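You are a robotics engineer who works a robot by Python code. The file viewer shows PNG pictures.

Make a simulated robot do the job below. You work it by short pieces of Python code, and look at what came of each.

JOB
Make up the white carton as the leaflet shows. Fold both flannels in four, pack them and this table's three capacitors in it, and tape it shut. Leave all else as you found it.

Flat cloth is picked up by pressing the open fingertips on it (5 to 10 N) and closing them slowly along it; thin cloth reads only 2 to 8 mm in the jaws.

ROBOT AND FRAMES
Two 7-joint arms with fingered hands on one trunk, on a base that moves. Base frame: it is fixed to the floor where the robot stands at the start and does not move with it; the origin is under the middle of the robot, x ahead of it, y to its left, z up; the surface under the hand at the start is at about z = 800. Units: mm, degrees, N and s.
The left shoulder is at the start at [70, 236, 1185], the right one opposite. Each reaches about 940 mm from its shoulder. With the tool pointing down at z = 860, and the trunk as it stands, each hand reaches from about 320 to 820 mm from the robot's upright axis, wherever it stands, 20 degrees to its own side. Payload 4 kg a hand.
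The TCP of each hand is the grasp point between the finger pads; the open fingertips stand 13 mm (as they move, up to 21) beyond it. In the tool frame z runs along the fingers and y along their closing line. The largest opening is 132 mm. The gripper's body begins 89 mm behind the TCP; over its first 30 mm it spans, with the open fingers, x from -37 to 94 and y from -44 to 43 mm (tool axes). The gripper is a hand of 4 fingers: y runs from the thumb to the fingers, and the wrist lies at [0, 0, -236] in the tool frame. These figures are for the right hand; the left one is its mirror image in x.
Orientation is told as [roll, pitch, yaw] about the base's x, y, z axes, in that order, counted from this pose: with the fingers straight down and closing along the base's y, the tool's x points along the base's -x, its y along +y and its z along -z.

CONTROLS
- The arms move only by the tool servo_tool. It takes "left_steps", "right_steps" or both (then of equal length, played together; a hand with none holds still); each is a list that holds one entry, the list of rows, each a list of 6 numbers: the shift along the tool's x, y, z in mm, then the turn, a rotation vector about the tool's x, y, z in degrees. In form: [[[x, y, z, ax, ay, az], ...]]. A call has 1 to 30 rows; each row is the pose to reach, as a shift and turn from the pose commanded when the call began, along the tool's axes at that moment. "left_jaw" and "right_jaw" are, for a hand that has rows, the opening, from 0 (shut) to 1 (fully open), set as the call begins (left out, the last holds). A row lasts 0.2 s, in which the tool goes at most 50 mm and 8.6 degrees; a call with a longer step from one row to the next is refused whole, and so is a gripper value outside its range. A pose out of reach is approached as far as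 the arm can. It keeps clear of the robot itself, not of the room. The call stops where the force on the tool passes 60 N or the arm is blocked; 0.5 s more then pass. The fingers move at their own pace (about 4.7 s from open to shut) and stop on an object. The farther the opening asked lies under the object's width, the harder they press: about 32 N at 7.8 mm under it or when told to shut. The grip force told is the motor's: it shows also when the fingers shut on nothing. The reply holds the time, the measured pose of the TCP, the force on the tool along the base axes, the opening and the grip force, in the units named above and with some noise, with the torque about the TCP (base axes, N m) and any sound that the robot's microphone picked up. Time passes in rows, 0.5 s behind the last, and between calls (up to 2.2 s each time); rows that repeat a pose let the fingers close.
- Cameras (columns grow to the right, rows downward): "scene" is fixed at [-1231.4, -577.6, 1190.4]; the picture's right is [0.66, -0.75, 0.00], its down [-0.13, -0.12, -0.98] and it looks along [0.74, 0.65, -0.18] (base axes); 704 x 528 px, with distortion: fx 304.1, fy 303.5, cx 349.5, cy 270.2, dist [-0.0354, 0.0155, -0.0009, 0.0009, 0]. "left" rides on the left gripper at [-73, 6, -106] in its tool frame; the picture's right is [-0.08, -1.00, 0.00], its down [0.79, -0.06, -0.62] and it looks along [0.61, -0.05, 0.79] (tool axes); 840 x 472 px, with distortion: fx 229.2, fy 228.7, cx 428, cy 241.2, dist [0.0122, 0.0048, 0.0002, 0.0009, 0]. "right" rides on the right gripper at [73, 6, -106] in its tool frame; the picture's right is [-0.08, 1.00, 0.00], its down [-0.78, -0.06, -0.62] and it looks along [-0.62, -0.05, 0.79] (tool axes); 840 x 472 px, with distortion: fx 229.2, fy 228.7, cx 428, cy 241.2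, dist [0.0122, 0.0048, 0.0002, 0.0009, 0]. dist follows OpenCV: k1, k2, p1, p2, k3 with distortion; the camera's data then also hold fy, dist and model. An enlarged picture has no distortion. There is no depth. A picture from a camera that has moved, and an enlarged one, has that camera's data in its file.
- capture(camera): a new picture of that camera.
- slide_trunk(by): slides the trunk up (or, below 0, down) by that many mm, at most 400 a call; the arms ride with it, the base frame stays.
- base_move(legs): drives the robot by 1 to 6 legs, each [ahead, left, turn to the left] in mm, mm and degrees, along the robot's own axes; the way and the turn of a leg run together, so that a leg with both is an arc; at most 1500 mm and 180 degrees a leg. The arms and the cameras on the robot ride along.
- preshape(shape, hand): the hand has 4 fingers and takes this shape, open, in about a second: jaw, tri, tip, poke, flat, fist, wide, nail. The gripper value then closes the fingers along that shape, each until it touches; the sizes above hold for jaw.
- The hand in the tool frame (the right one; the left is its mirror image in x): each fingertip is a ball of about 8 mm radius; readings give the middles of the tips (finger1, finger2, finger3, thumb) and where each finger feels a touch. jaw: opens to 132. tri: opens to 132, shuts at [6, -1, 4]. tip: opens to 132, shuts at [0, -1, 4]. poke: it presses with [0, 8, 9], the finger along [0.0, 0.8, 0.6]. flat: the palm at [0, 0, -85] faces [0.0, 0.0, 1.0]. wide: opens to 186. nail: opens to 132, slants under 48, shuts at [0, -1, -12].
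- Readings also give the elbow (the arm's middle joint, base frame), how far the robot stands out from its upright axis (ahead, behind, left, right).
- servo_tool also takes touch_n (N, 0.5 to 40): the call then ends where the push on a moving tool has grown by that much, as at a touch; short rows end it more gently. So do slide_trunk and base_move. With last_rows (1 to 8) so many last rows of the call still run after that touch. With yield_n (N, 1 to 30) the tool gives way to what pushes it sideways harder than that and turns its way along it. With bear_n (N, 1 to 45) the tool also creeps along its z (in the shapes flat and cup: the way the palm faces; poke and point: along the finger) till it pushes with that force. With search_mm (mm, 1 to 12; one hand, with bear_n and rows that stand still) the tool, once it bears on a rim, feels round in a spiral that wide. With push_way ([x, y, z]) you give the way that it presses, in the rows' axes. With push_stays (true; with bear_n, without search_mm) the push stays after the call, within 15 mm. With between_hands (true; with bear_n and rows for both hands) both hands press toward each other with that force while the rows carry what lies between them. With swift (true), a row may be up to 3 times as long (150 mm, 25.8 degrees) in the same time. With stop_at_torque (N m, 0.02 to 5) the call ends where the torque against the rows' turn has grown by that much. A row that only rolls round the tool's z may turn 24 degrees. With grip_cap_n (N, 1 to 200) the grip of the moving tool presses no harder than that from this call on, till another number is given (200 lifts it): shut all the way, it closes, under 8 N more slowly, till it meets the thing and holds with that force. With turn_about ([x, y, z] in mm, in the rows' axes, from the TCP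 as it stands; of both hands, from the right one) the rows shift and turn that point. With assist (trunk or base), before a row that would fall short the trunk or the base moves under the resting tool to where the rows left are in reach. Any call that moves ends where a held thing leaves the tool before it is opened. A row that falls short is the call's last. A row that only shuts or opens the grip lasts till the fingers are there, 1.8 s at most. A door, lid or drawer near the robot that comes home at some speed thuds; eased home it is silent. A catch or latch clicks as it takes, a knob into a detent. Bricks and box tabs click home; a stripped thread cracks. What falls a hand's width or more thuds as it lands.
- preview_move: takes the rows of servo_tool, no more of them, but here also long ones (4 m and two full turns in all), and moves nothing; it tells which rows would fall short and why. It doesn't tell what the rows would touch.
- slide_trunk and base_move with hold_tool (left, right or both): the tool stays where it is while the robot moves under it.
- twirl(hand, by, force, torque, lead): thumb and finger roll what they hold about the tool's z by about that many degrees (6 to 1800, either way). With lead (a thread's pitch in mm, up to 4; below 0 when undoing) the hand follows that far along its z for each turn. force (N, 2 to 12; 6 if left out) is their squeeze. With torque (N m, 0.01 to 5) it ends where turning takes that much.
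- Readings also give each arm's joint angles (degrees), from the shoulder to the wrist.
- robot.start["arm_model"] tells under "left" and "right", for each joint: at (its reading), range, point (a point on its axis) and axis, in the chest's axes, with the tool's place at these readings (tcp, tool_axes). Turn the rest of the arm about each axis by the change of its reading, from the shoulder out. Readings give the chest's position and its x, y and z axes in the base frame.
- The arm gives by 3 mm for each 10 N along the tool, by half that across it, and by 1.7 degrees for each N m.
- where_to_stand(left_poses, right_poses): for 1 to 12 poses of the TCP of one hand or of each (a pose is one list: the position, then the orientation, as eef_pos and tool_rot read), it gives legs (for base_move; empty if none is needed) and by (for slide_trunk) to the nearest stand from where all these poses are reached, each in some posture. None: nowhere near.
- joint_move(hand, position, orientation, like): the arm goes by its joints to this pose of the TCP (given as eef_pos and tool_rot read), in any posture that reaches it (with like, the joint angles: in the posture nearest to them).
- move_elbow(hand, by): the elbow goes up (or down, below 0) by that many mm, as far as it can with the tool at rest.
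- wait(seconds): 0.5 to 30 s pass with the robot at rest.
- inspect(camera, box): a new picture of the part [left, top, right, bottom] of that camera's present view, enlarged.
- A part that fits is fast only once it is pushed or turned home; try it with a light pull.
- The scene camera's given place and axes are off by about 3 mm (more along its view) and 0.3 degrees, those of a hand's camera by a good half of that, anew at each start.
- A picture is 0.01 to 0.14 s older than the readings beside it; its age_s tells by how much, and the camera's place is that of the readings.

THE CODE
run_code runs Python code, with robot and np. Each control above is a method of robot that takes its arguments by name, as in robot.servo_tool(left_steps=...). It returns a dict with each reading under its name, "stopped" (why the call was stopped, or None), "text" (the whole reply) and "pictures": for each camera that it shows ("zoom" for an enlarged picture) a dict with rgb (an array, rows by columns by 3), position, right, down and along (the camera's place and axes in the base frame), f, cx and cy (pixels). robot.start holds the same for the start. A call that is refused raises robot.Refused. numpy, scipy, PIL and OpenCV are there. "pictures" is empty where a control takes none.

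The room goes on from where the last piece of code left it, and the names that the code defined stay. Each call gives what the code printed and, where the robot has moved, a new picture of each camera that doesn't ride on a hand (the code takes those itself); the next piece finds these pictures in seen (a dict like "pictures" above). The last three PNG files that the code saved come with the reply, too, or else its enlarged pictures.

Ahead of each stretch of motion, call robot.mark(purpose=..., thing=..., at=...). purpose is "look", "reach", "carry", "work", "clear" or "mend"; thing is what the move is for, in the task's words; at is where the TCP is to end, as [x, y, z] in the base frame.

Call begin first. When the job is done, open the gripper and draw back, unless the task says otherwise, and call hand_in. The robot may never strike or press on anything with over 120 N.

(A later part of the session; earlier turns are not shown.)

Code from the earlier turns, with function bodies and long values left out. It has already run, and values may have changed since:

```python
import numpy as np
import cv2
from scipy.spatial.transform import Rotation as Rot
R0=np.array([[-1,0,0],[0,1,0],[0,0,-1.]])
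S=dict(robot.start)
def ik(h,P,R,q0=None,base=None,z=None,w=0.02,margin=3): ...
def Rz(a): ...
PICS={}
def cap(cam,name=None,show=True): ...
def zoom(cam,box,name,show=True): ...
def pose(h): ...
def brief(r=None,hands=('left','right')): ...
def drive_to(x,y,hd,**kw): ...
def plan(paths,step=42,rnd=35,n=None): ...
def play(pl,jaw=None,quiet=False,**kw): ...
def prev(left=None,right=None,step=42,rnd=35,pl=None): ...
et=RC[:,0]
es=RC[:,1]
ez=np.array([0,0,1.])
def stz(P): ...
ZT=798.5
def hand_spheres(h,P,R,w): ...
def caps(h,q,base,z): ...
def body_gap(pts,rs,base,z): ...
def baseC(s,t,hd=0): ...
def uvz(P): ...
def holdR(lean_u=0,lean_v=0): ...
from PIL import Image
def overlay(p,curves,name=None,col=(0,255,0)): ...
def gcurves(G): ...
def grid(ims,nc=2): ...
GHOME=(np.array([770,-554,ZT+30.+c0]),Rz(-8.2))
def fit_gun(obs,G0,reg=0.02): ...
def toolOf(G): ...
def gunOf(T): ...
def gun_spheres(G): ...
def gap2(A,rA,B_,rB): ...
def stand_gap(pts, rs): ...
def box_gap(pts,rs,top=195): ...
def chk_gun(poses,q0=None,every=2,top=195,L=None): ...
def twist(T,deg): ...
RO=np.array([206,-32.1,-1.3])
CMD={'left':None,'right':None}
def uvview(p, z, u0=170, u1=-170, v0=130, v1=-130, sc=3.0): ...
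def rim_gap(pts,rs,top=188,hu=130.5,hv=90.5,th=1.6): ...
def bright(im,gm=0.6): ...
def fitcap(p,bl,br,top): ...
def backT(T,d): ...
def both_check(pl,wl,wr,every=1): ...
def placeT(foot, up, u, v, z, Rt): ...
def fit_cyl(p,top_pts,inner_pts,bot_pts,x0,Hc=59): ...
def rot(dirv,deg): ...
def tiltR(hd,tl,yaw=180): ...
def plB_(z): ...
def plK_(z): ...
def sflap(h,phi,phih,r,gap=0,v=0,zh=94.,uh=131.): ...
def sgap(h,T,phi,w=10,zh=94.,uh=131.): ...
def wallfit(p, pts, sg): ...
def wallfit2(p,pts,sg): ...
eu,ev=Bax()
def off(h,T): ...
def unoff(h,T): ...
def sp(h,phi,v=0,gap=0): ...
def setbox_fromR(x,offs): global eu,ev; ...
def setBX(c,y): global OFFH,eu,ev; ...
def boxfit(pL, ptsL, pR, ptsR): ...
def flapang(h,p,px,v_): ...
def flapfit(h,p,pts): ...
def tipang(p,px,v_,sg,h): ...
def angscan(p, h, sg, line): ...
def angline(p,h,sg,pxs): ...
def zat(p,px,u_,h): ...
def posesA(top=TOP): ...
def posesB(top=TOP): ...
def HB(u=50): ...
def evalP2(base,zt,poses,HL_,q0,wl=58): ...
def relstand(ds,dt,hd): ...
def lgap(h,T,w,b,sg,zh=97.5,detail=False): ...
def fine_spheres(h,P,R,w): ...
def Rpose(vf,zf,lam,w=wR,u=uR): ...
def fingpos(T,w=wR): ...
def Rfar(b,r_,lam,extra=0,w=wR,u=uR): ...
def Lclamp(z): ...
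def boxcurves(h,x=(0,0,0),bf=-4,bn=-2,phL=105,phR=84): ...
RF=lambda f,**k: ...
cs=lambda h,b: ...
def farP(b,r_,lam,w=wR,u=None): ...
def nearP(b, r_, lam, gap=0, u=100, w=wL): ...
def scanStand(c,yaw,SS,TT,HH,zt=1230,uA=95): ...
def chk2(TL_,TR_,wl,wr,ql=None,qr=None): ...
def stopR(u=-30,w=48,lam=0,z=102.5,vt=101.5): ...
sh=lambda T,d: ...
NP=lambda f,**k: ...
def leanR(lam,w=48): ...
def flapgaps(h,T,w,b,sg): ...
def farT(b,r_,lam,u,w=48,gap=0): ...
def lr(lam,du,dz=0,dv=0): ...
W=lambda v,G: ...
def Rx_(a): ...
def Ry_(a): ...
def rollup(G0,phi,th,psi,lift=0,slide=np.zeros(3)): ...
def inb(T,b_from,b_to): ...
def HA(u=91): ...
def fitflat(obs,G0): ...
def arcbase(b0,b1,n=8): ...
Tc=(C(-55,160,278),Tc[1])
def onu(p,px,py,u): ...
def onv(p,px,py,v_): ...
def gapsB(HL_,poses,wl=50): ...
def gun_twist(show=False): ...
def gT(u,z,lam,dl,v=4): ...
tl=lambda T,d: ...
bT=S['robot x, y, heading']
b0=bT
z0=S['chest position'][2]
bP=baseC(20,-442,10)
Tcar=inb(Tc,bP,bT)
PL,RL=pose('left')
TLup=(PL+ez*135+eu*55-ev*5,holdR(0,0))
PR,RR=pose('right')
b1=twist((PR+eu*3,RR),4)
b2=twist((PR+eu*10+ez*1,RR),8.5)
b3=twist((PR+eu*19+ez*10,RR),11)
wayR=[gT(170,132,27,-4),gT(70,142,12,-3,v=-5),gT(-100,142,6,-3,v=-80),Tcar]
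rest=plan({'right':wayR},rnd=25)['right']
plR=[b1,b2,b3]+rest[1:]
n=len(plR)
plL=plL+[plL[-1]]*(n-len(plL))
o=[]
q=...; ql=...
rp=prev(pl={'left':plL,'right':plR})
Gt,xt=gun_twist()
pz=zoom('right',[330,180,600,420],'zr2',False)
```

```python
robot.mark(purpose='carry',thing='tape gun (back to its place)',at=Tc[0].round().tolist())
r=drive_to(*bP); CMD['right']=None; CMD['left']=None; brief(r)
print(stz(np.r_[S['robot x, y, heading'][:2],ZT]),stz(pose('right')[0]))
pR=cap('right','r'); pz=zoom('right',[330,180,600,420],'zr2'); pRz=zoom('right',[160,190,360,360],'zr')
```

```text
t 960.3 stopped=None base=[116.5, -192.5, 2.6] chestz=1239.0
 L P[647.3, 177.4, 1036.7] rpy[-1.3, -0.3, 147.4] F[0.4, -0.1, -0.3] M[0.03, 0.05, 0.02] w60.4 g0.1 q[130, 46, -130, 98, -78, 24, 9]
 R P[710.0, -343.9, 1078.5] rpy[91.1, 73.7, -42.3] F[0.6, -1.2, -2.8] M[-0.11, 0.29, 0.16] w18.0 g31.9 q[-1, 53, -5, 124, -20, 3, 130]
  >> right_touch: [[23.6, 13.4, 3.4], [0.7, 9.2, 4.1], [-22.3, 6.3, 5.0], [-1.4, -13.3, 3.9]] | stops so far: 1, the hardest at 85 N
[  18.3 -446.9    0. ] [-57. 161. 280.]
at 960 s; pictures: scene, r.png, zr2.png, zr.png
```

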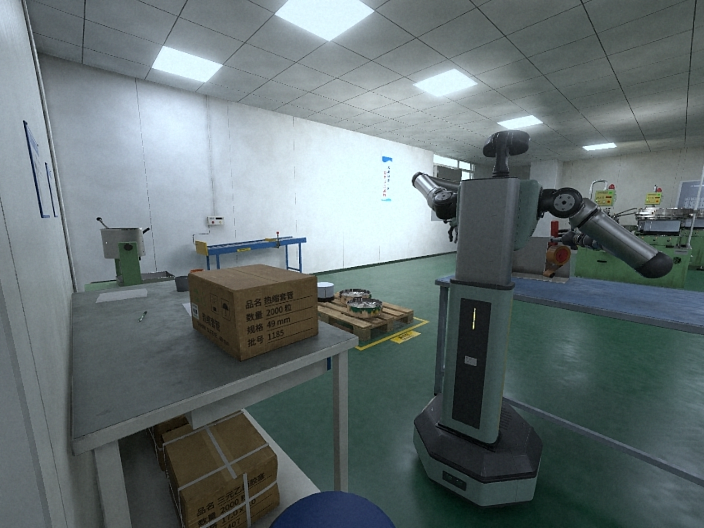

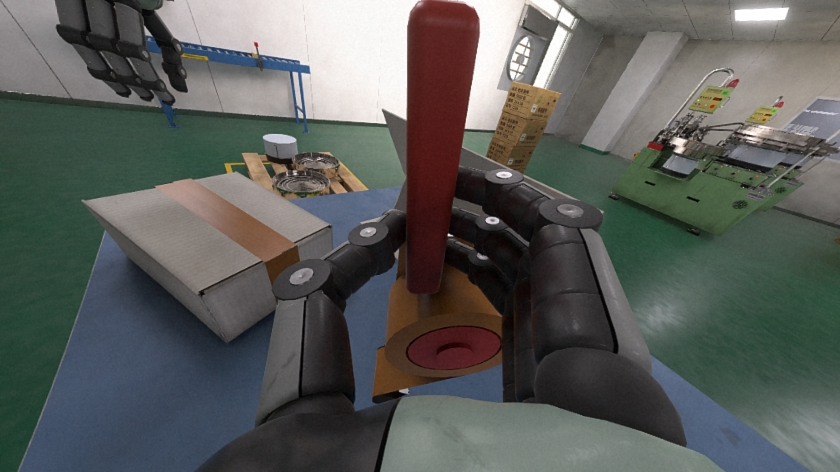

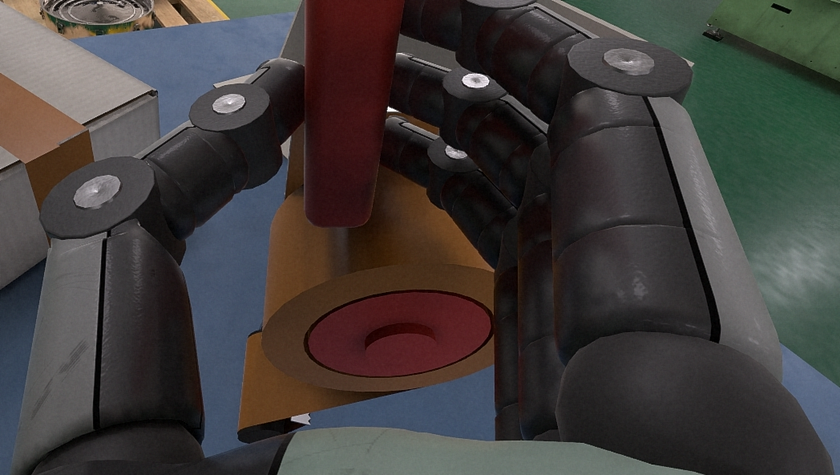

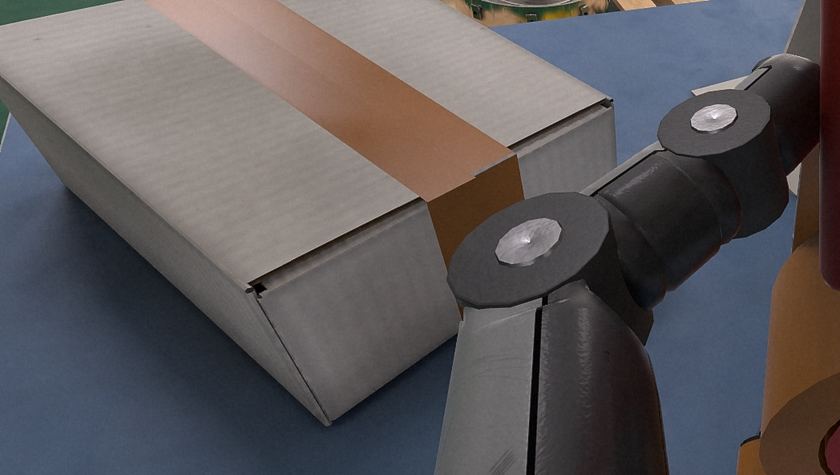

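```python
pz=PICS['zr2']; pR=PICS['r']; PR,RR=pose('right')
obs=[(pz,'roll',[(261,338),(277,307),(325,281),(410,263),(480,268),(290,373),(370,391),(440,384),(485,366)]),(pz,'red',[(304,341),(335,307),(410,289),(470,295),(494,322),(455,361),(380,378),(325,368)]),(pz,'hub',[(365,348),(400,335),(437,341),(395,363)]),
     (pz,'hr',[(305,20),(306,200)]),(pz,'hl',[(400,20),(371,205)]),(pR,'hr',[(410,40),(408,120)]),(pR,'hl',[(477,40),(464,120)]),(pR,'he',[(443,12)]),(pz,'roller',[(238,436),(255,442),(270,427)]),(pz,'ho',[(338,224)])]
G0=(PR+RR@np.array([-3,0,0.]),RR@R0@Rz(-8))
Gf,ff=fit_gun(obs,G0); print(ff.round(1))
GT=(RR.T@(Gf[0]-PR),RR.T@Gf[1]); print(GT[0].round(1),np.degrees(Rot.from_matrix(R0.T@GT[1]).as_rotvec()).round(1))
a=overlay(pz,gcurves(Gf)); b=overlay(pR,gcurves(Gf)); Image.fromarray(grid([a,b[:, :]])).save('o1.png') if a.shape==b.shape else (Image.fromarray(a).save('o1.png'),Image.fromarray(b).save('o2.png'))
pS=zoom('scene',[520,215,600,290],'zs',False); overlay(pS,gcurves(Gf),'o3.png')
print(GHOME[0],np.degrees(np.arctan2(GHOME[1][1,0],GHOME[1][0,0])))
```

```text
[-0.1  0.2 -0.9 -0.7 -0.7 -0.8  0.4  0.8 -1.   1.7  1.2  1.1  2.4  0.8 -0.4  1.1  1.5 -0.  -1.8 -0.  -0.3  0.6 -1.  -0.1 -0.2 -1.8 -0.4  1.2  1.3
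 -0.2 -0.2 -0.6  1.1  1.6]
[-3.2 -2.3 -0.9] [-3.2  2.6 -8.3]
[ 770.  -554.   833.7] -8.200000000000001
at 960 s; pictures: o1.png, o2.png, o3.png
```

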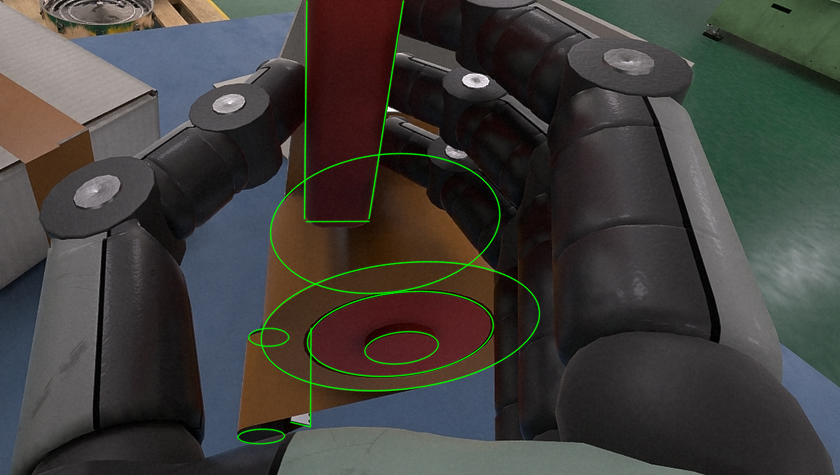

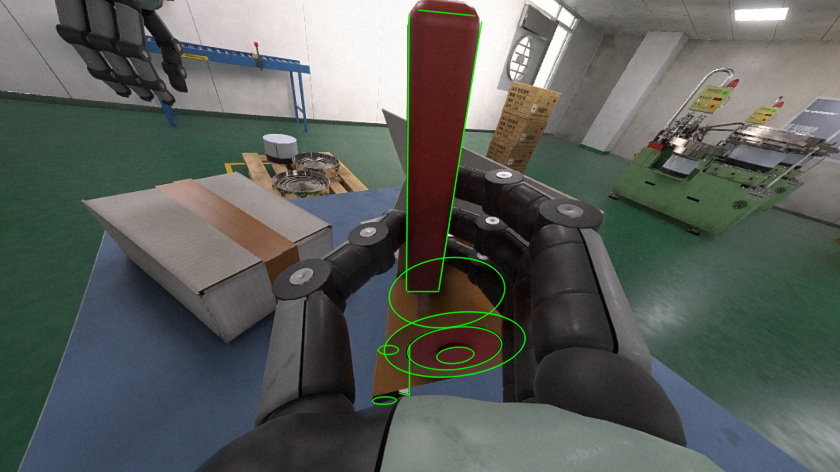

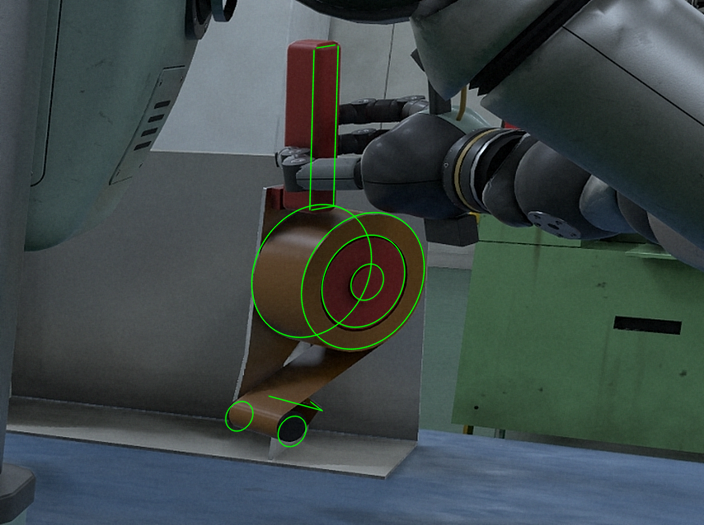

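```python
GH=(np.array([770.,-554,ZT+33.3]),Rz(-8.2))
RD=[(85,35,-49),(70,26,-41),(50,17,-29),(30,9,-16),(12,3,-6),(0,0,0)]
T_a=toolOf(rollup(GH,90,50,-47,lift=32,slide=-et*60+es*10))
Td=[toolOf(rollup(GH,*f,lift=l_)) for f,l_ in zip(RD,(2,0,0,0,0,0))]
pl=plan({'right':[T_a]+Td},rnd=25); print(len(pl['right']))
chk_gun(pl['right'],every=2,top=103)
rp=prev(pl=pl)
```

```text
25
0 [ 717. -356. 1075.] [  0  53  -5 121 -19   4 128] 0 roller [-364.  -11.   65.] stand 92 box 208 cap 73 left 450 body 278 low 56
2 [ 754. -417. 1059.] [  0  56  -5 113 -17   8 118] 0 roller [-469.   22.   52.] stand 72 box 299 cap 135 left 503 body 308 low 45
4 [ 797. -487. 1040.] [  3  57  -6 103 -14  12 106] 0 roller [-589.   55.   46.] stand 100 box 369 cap 195 left 507 body 334 low 39
6 [ 839. -528. 1006.] [ 11  55 -14  90 -12  17  90] 0 roller [-681.   92.   36.] stand 109 box 389 cap 214 left 504 body 338 low 28
8 [ 862. -510.  960.] [ 21  53 -25  81 -16  20  76] 0 roller [-703.  127.   19.] stand 71 box 351 cap 193 left 500 body 336 low 10
10 [ 850. -505.  945.] [ 31  57 -34  76 -28  26  69] 0 roller [-705.  131.   23.] stand 77 box 338 cap 194 left 504 body 355 low 10
12 [ 837. -505.  931.] [ 45  58 -45  69 -42  29  59] 0 roller [-708.  135.   27.] stand 87 box 332 cap 173 left 505 body 367 low 11
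14 [ 824. -507.  918.] [ 59  56 -58  60 -56  31  46] 0 roller [-706.  141.   30.] stand 93 box 330 cap 150 left 501 body 372 low 11
16 [ 810. -514.  901.] [ 70  52 -71  53 -66  30  35] 0 roller [-705.  146.   34.] stand 83 box 336 cap 130 left 494 body 372 low 11
18 [ 795. -522.  884.] [ 77  48 -81  49 -72  26  25] 0 roller [-699.  150.   35.] stand 75 box 345 cap 116 left 487 body 368 low 9
20 [ 783. -532.  863.] [ 80  46 -87  52 -75  18  21] 0 roller [-694.  153.   35.] stand 69 box 359 cap 114 left 483 body 363 low 7
22 [ 772. -544.  842.] [ 82  45 -91  57 -75   8  19] 0 roller [-686.  155.   34.] stand 67 box 375 cap 122 left 481 body 357 low 2
24 [ 767. -552.  831.] [ 82  44 -94  60 -75   2  19] 0 roller [-682.  156.   32.] stand 67 box 379 cap 129 left 480 body 353 low -1
every row is in reach
right fingertips at the last pose, as now bent (base frame): [[743.0, -533.0, 826.0], [766.0, -536.0, 827.0], [789.0, -539.0, 829.0], [766.0, -570.0, 828.0]]
at 960 s; pictures: scene
```

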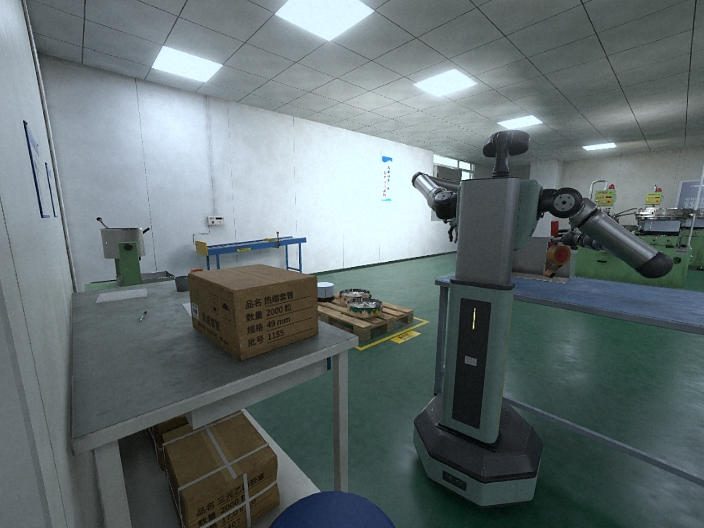

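```python
Td[-1]=(Td[-1][0]+ez*1.0,Td[-1][1])
pl=plan({'right':[T_a]+Td},rnd=25)
robot.mark(purpose='carry',thing='tape gun (back to its place)',at=Td[-1][0].round().tolist())
r=play(pl); print(r.get('heard'))
pR=cap('right','r',False); overlay(pR,gcurves(GH),'o1.png'); pS=zoom('scene',[565,240,645,300],'zs',False); overlay(pS,gcurves(GH),'o2.png')
```

```text
t 965.7 stopped=None base=[116.6, -192.6, 2.6] chestz=1240.3
 R P[766.4, -552.5, 833.8] rpy[3.1, -2.9, -0.3] F[0.6, -2.0, 1.1] M[0.26, 0.04, -0.05] w18.4 g31.5 q[83, 45, -96, 63, -74, 2, 21]
  >> right_touch: [[24.2, 11.7, 4.3], [1.2, 9.5, 3.9], [-21.7, 7.0, 4.2], [-1.2, -13.0, 3.3]] | right joints allow a turn about the tool's z of: [150.0, -210.0] | stops so far: 1, the hardest at 85 N
None
at 966 s; pictures: scene, o1.png, o2.png
```

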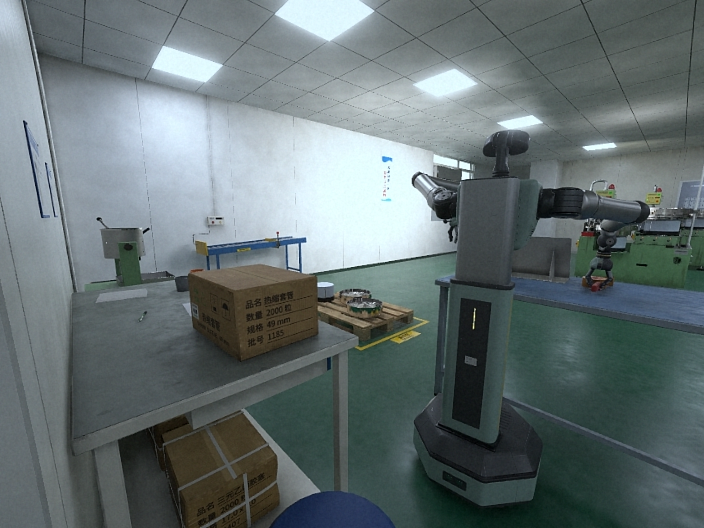

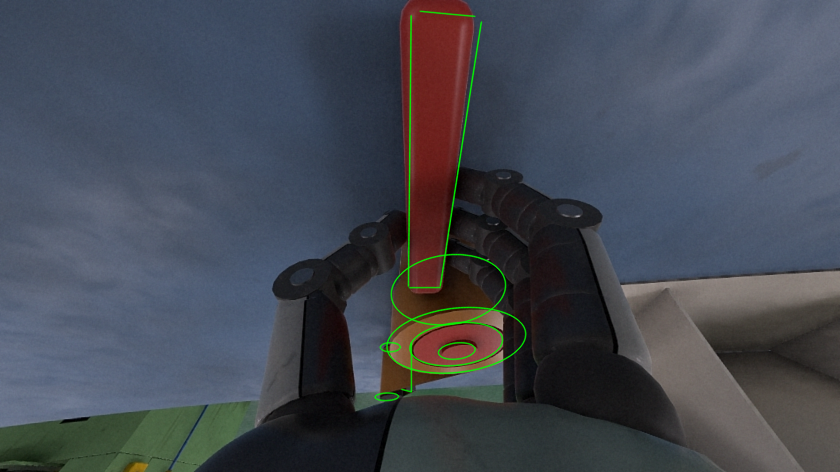

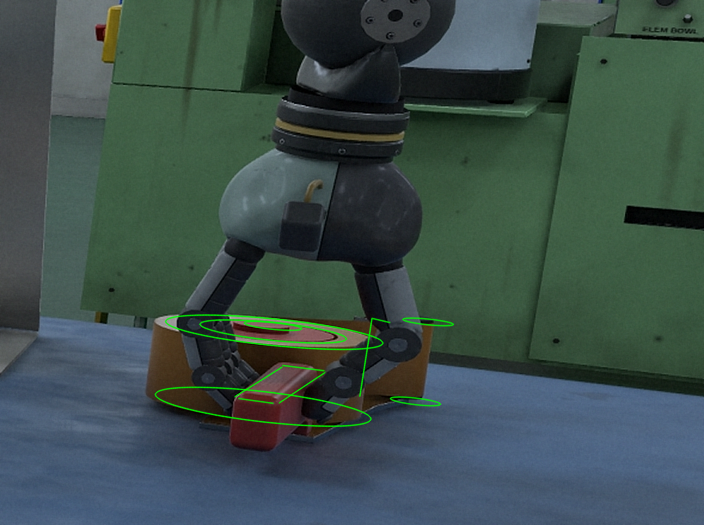

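```python
CMD['right']=None; PR,RR=pose('right')
Tend=(PR+ez*140-et*130,Rz(10)@R0)
path=plan({'right':[(PR+ez*75,RR),Tend]},rnd=40)['right']
pl={'right':[(PR,RR)]*3+[(PR+ez*4,RR)]+path}
rp=prev(pl=pl)
if 'every row is in reach' in rp['text']:
    robot.mark(purpose='clear',thing='tape gun',at=Tend[0].round().tolist())
    r=play(pl,jaw={'right':0.55}); print(r.get('heard'))
    pR=cap('right','r',False); overlay(pR,gcurves(GH),'o1.png'); pL=cap('left','l'); pS=zoom('scene',[420,200,680,330],'zs')
```

```text
every row is in reach
right fingertips at the last pose, as now bent (base frame): [[611.0, -523.0, 968.0], [634.0, -520.0, 968.0], [657.0, -518.0, 968.0], [640.0, -554.0, 970.0]]
t 969.8 stopped=None base=[116.5, -192.5, 2.6] chestz=1239.5
 R P[637.6, -535.3, 972.7] rpy[0.0, 0.1, 10.3] F[0.3, -0.9, -0.1] M[0.16, 0.05, -0.01] w71.2 g0.0 q[122, 58, -125, 106, -78, 14, 37]
  >> right joints allow a turn about the tool's z of: [130.0, -210.0] | stops so far: 1, the hardest at 85 N
None
at 970 s; pictures: scene, o1.png, l.png, zs.png
```

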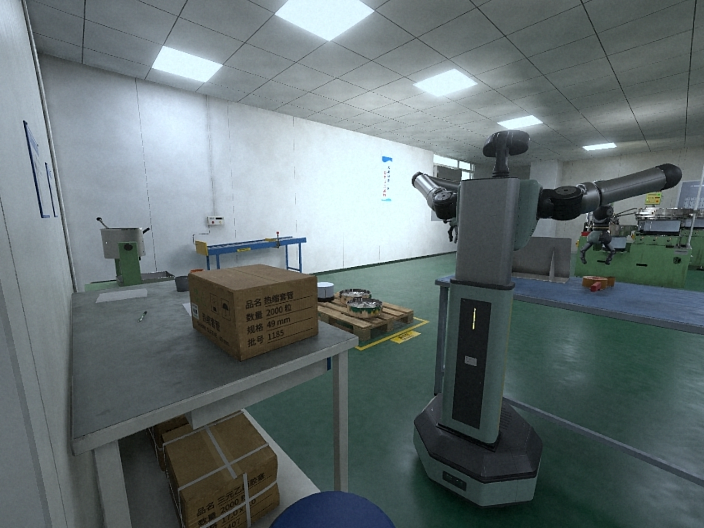

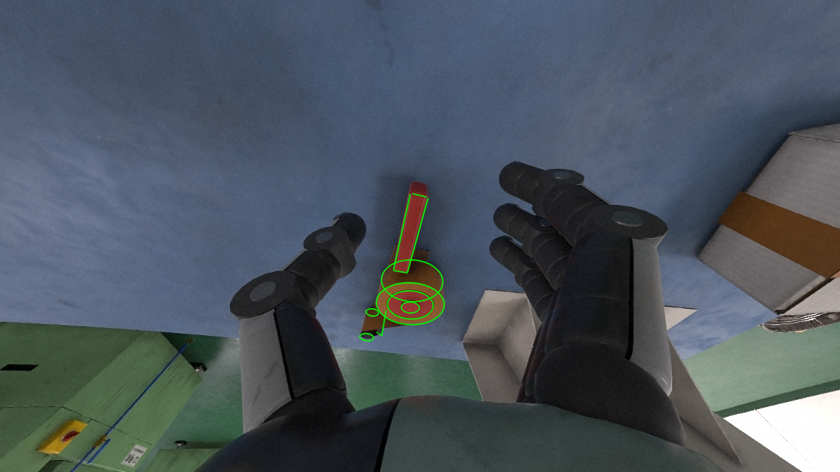

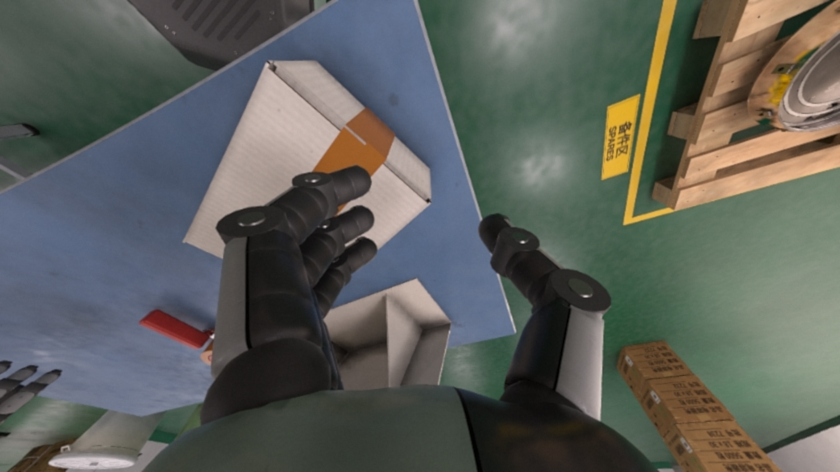

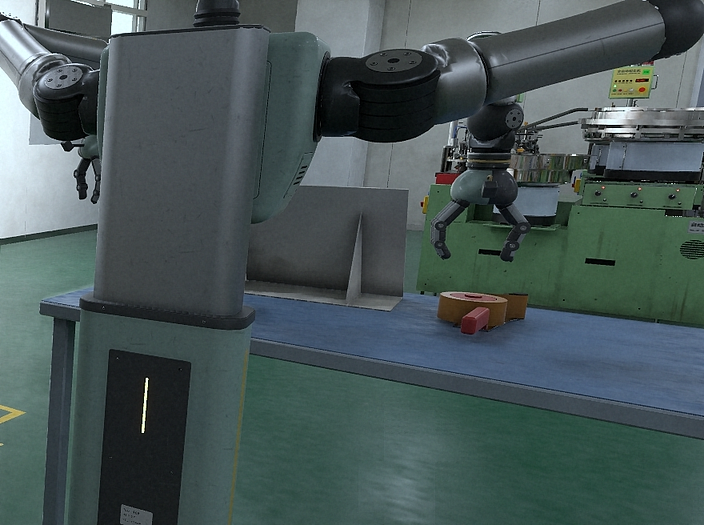

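```python
p0=robot.start['pictures']['scene']['rgb']; p1=cap('scene','s',False)['rgb']
def up(im,b,k=3): return cv2.resize(im[b[1]:b[3],b[0]:b[2]],None,fx=k,fy=k,interpolation=cv2.INTER_CUBIC)
bx=(420,200,704,340)
Image.fromarray(np.vstack([up(p0,bx),up(p1,bx)])).save('o1.png')
a=zoom('right',[660,100,840,340],'zr'); b=zoom('left',[160,30,480,290],'zl')
```

```text
at 970 s; pictures: o1.png, zr.png, zl.png
```

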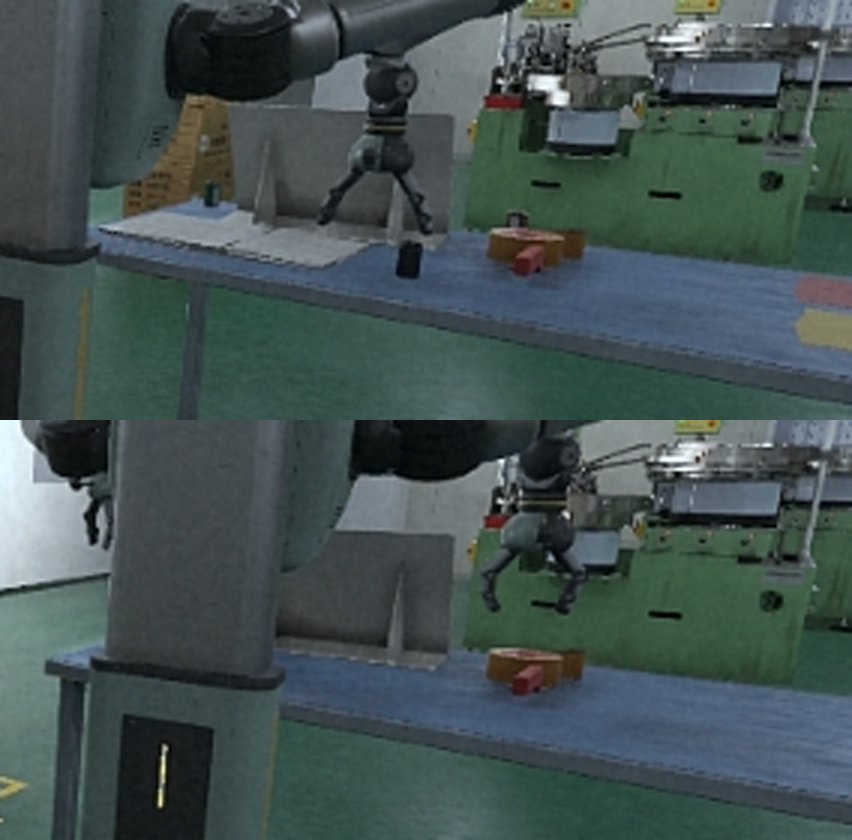

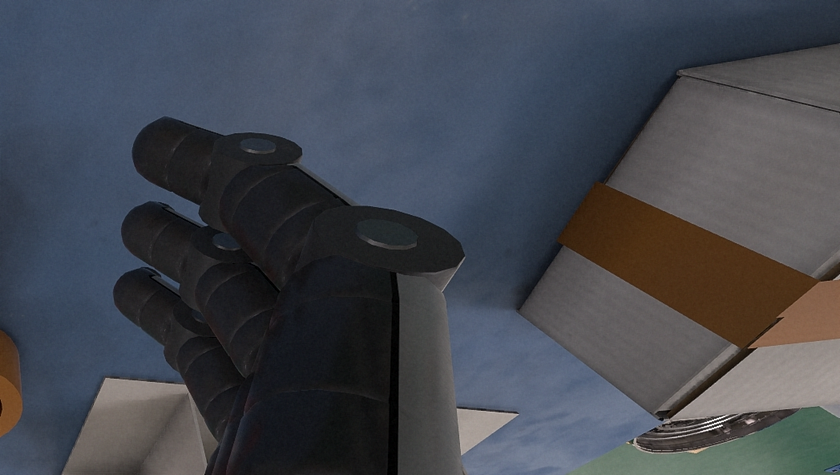

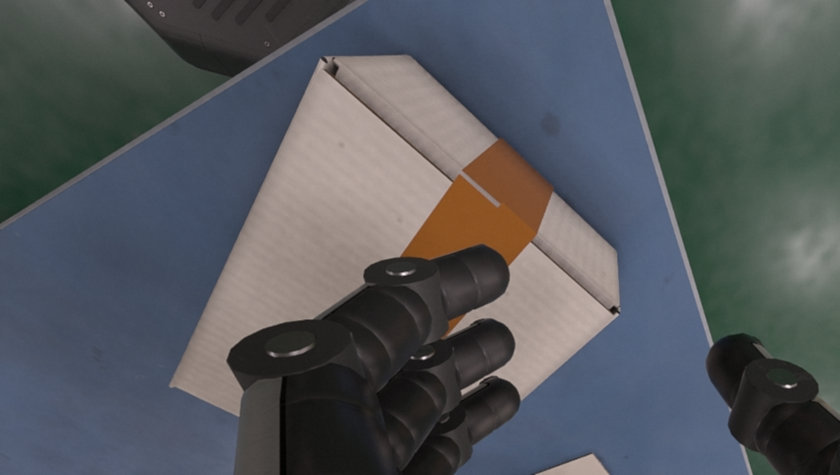

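Request:
hand_in()

```text
Handed in.
```

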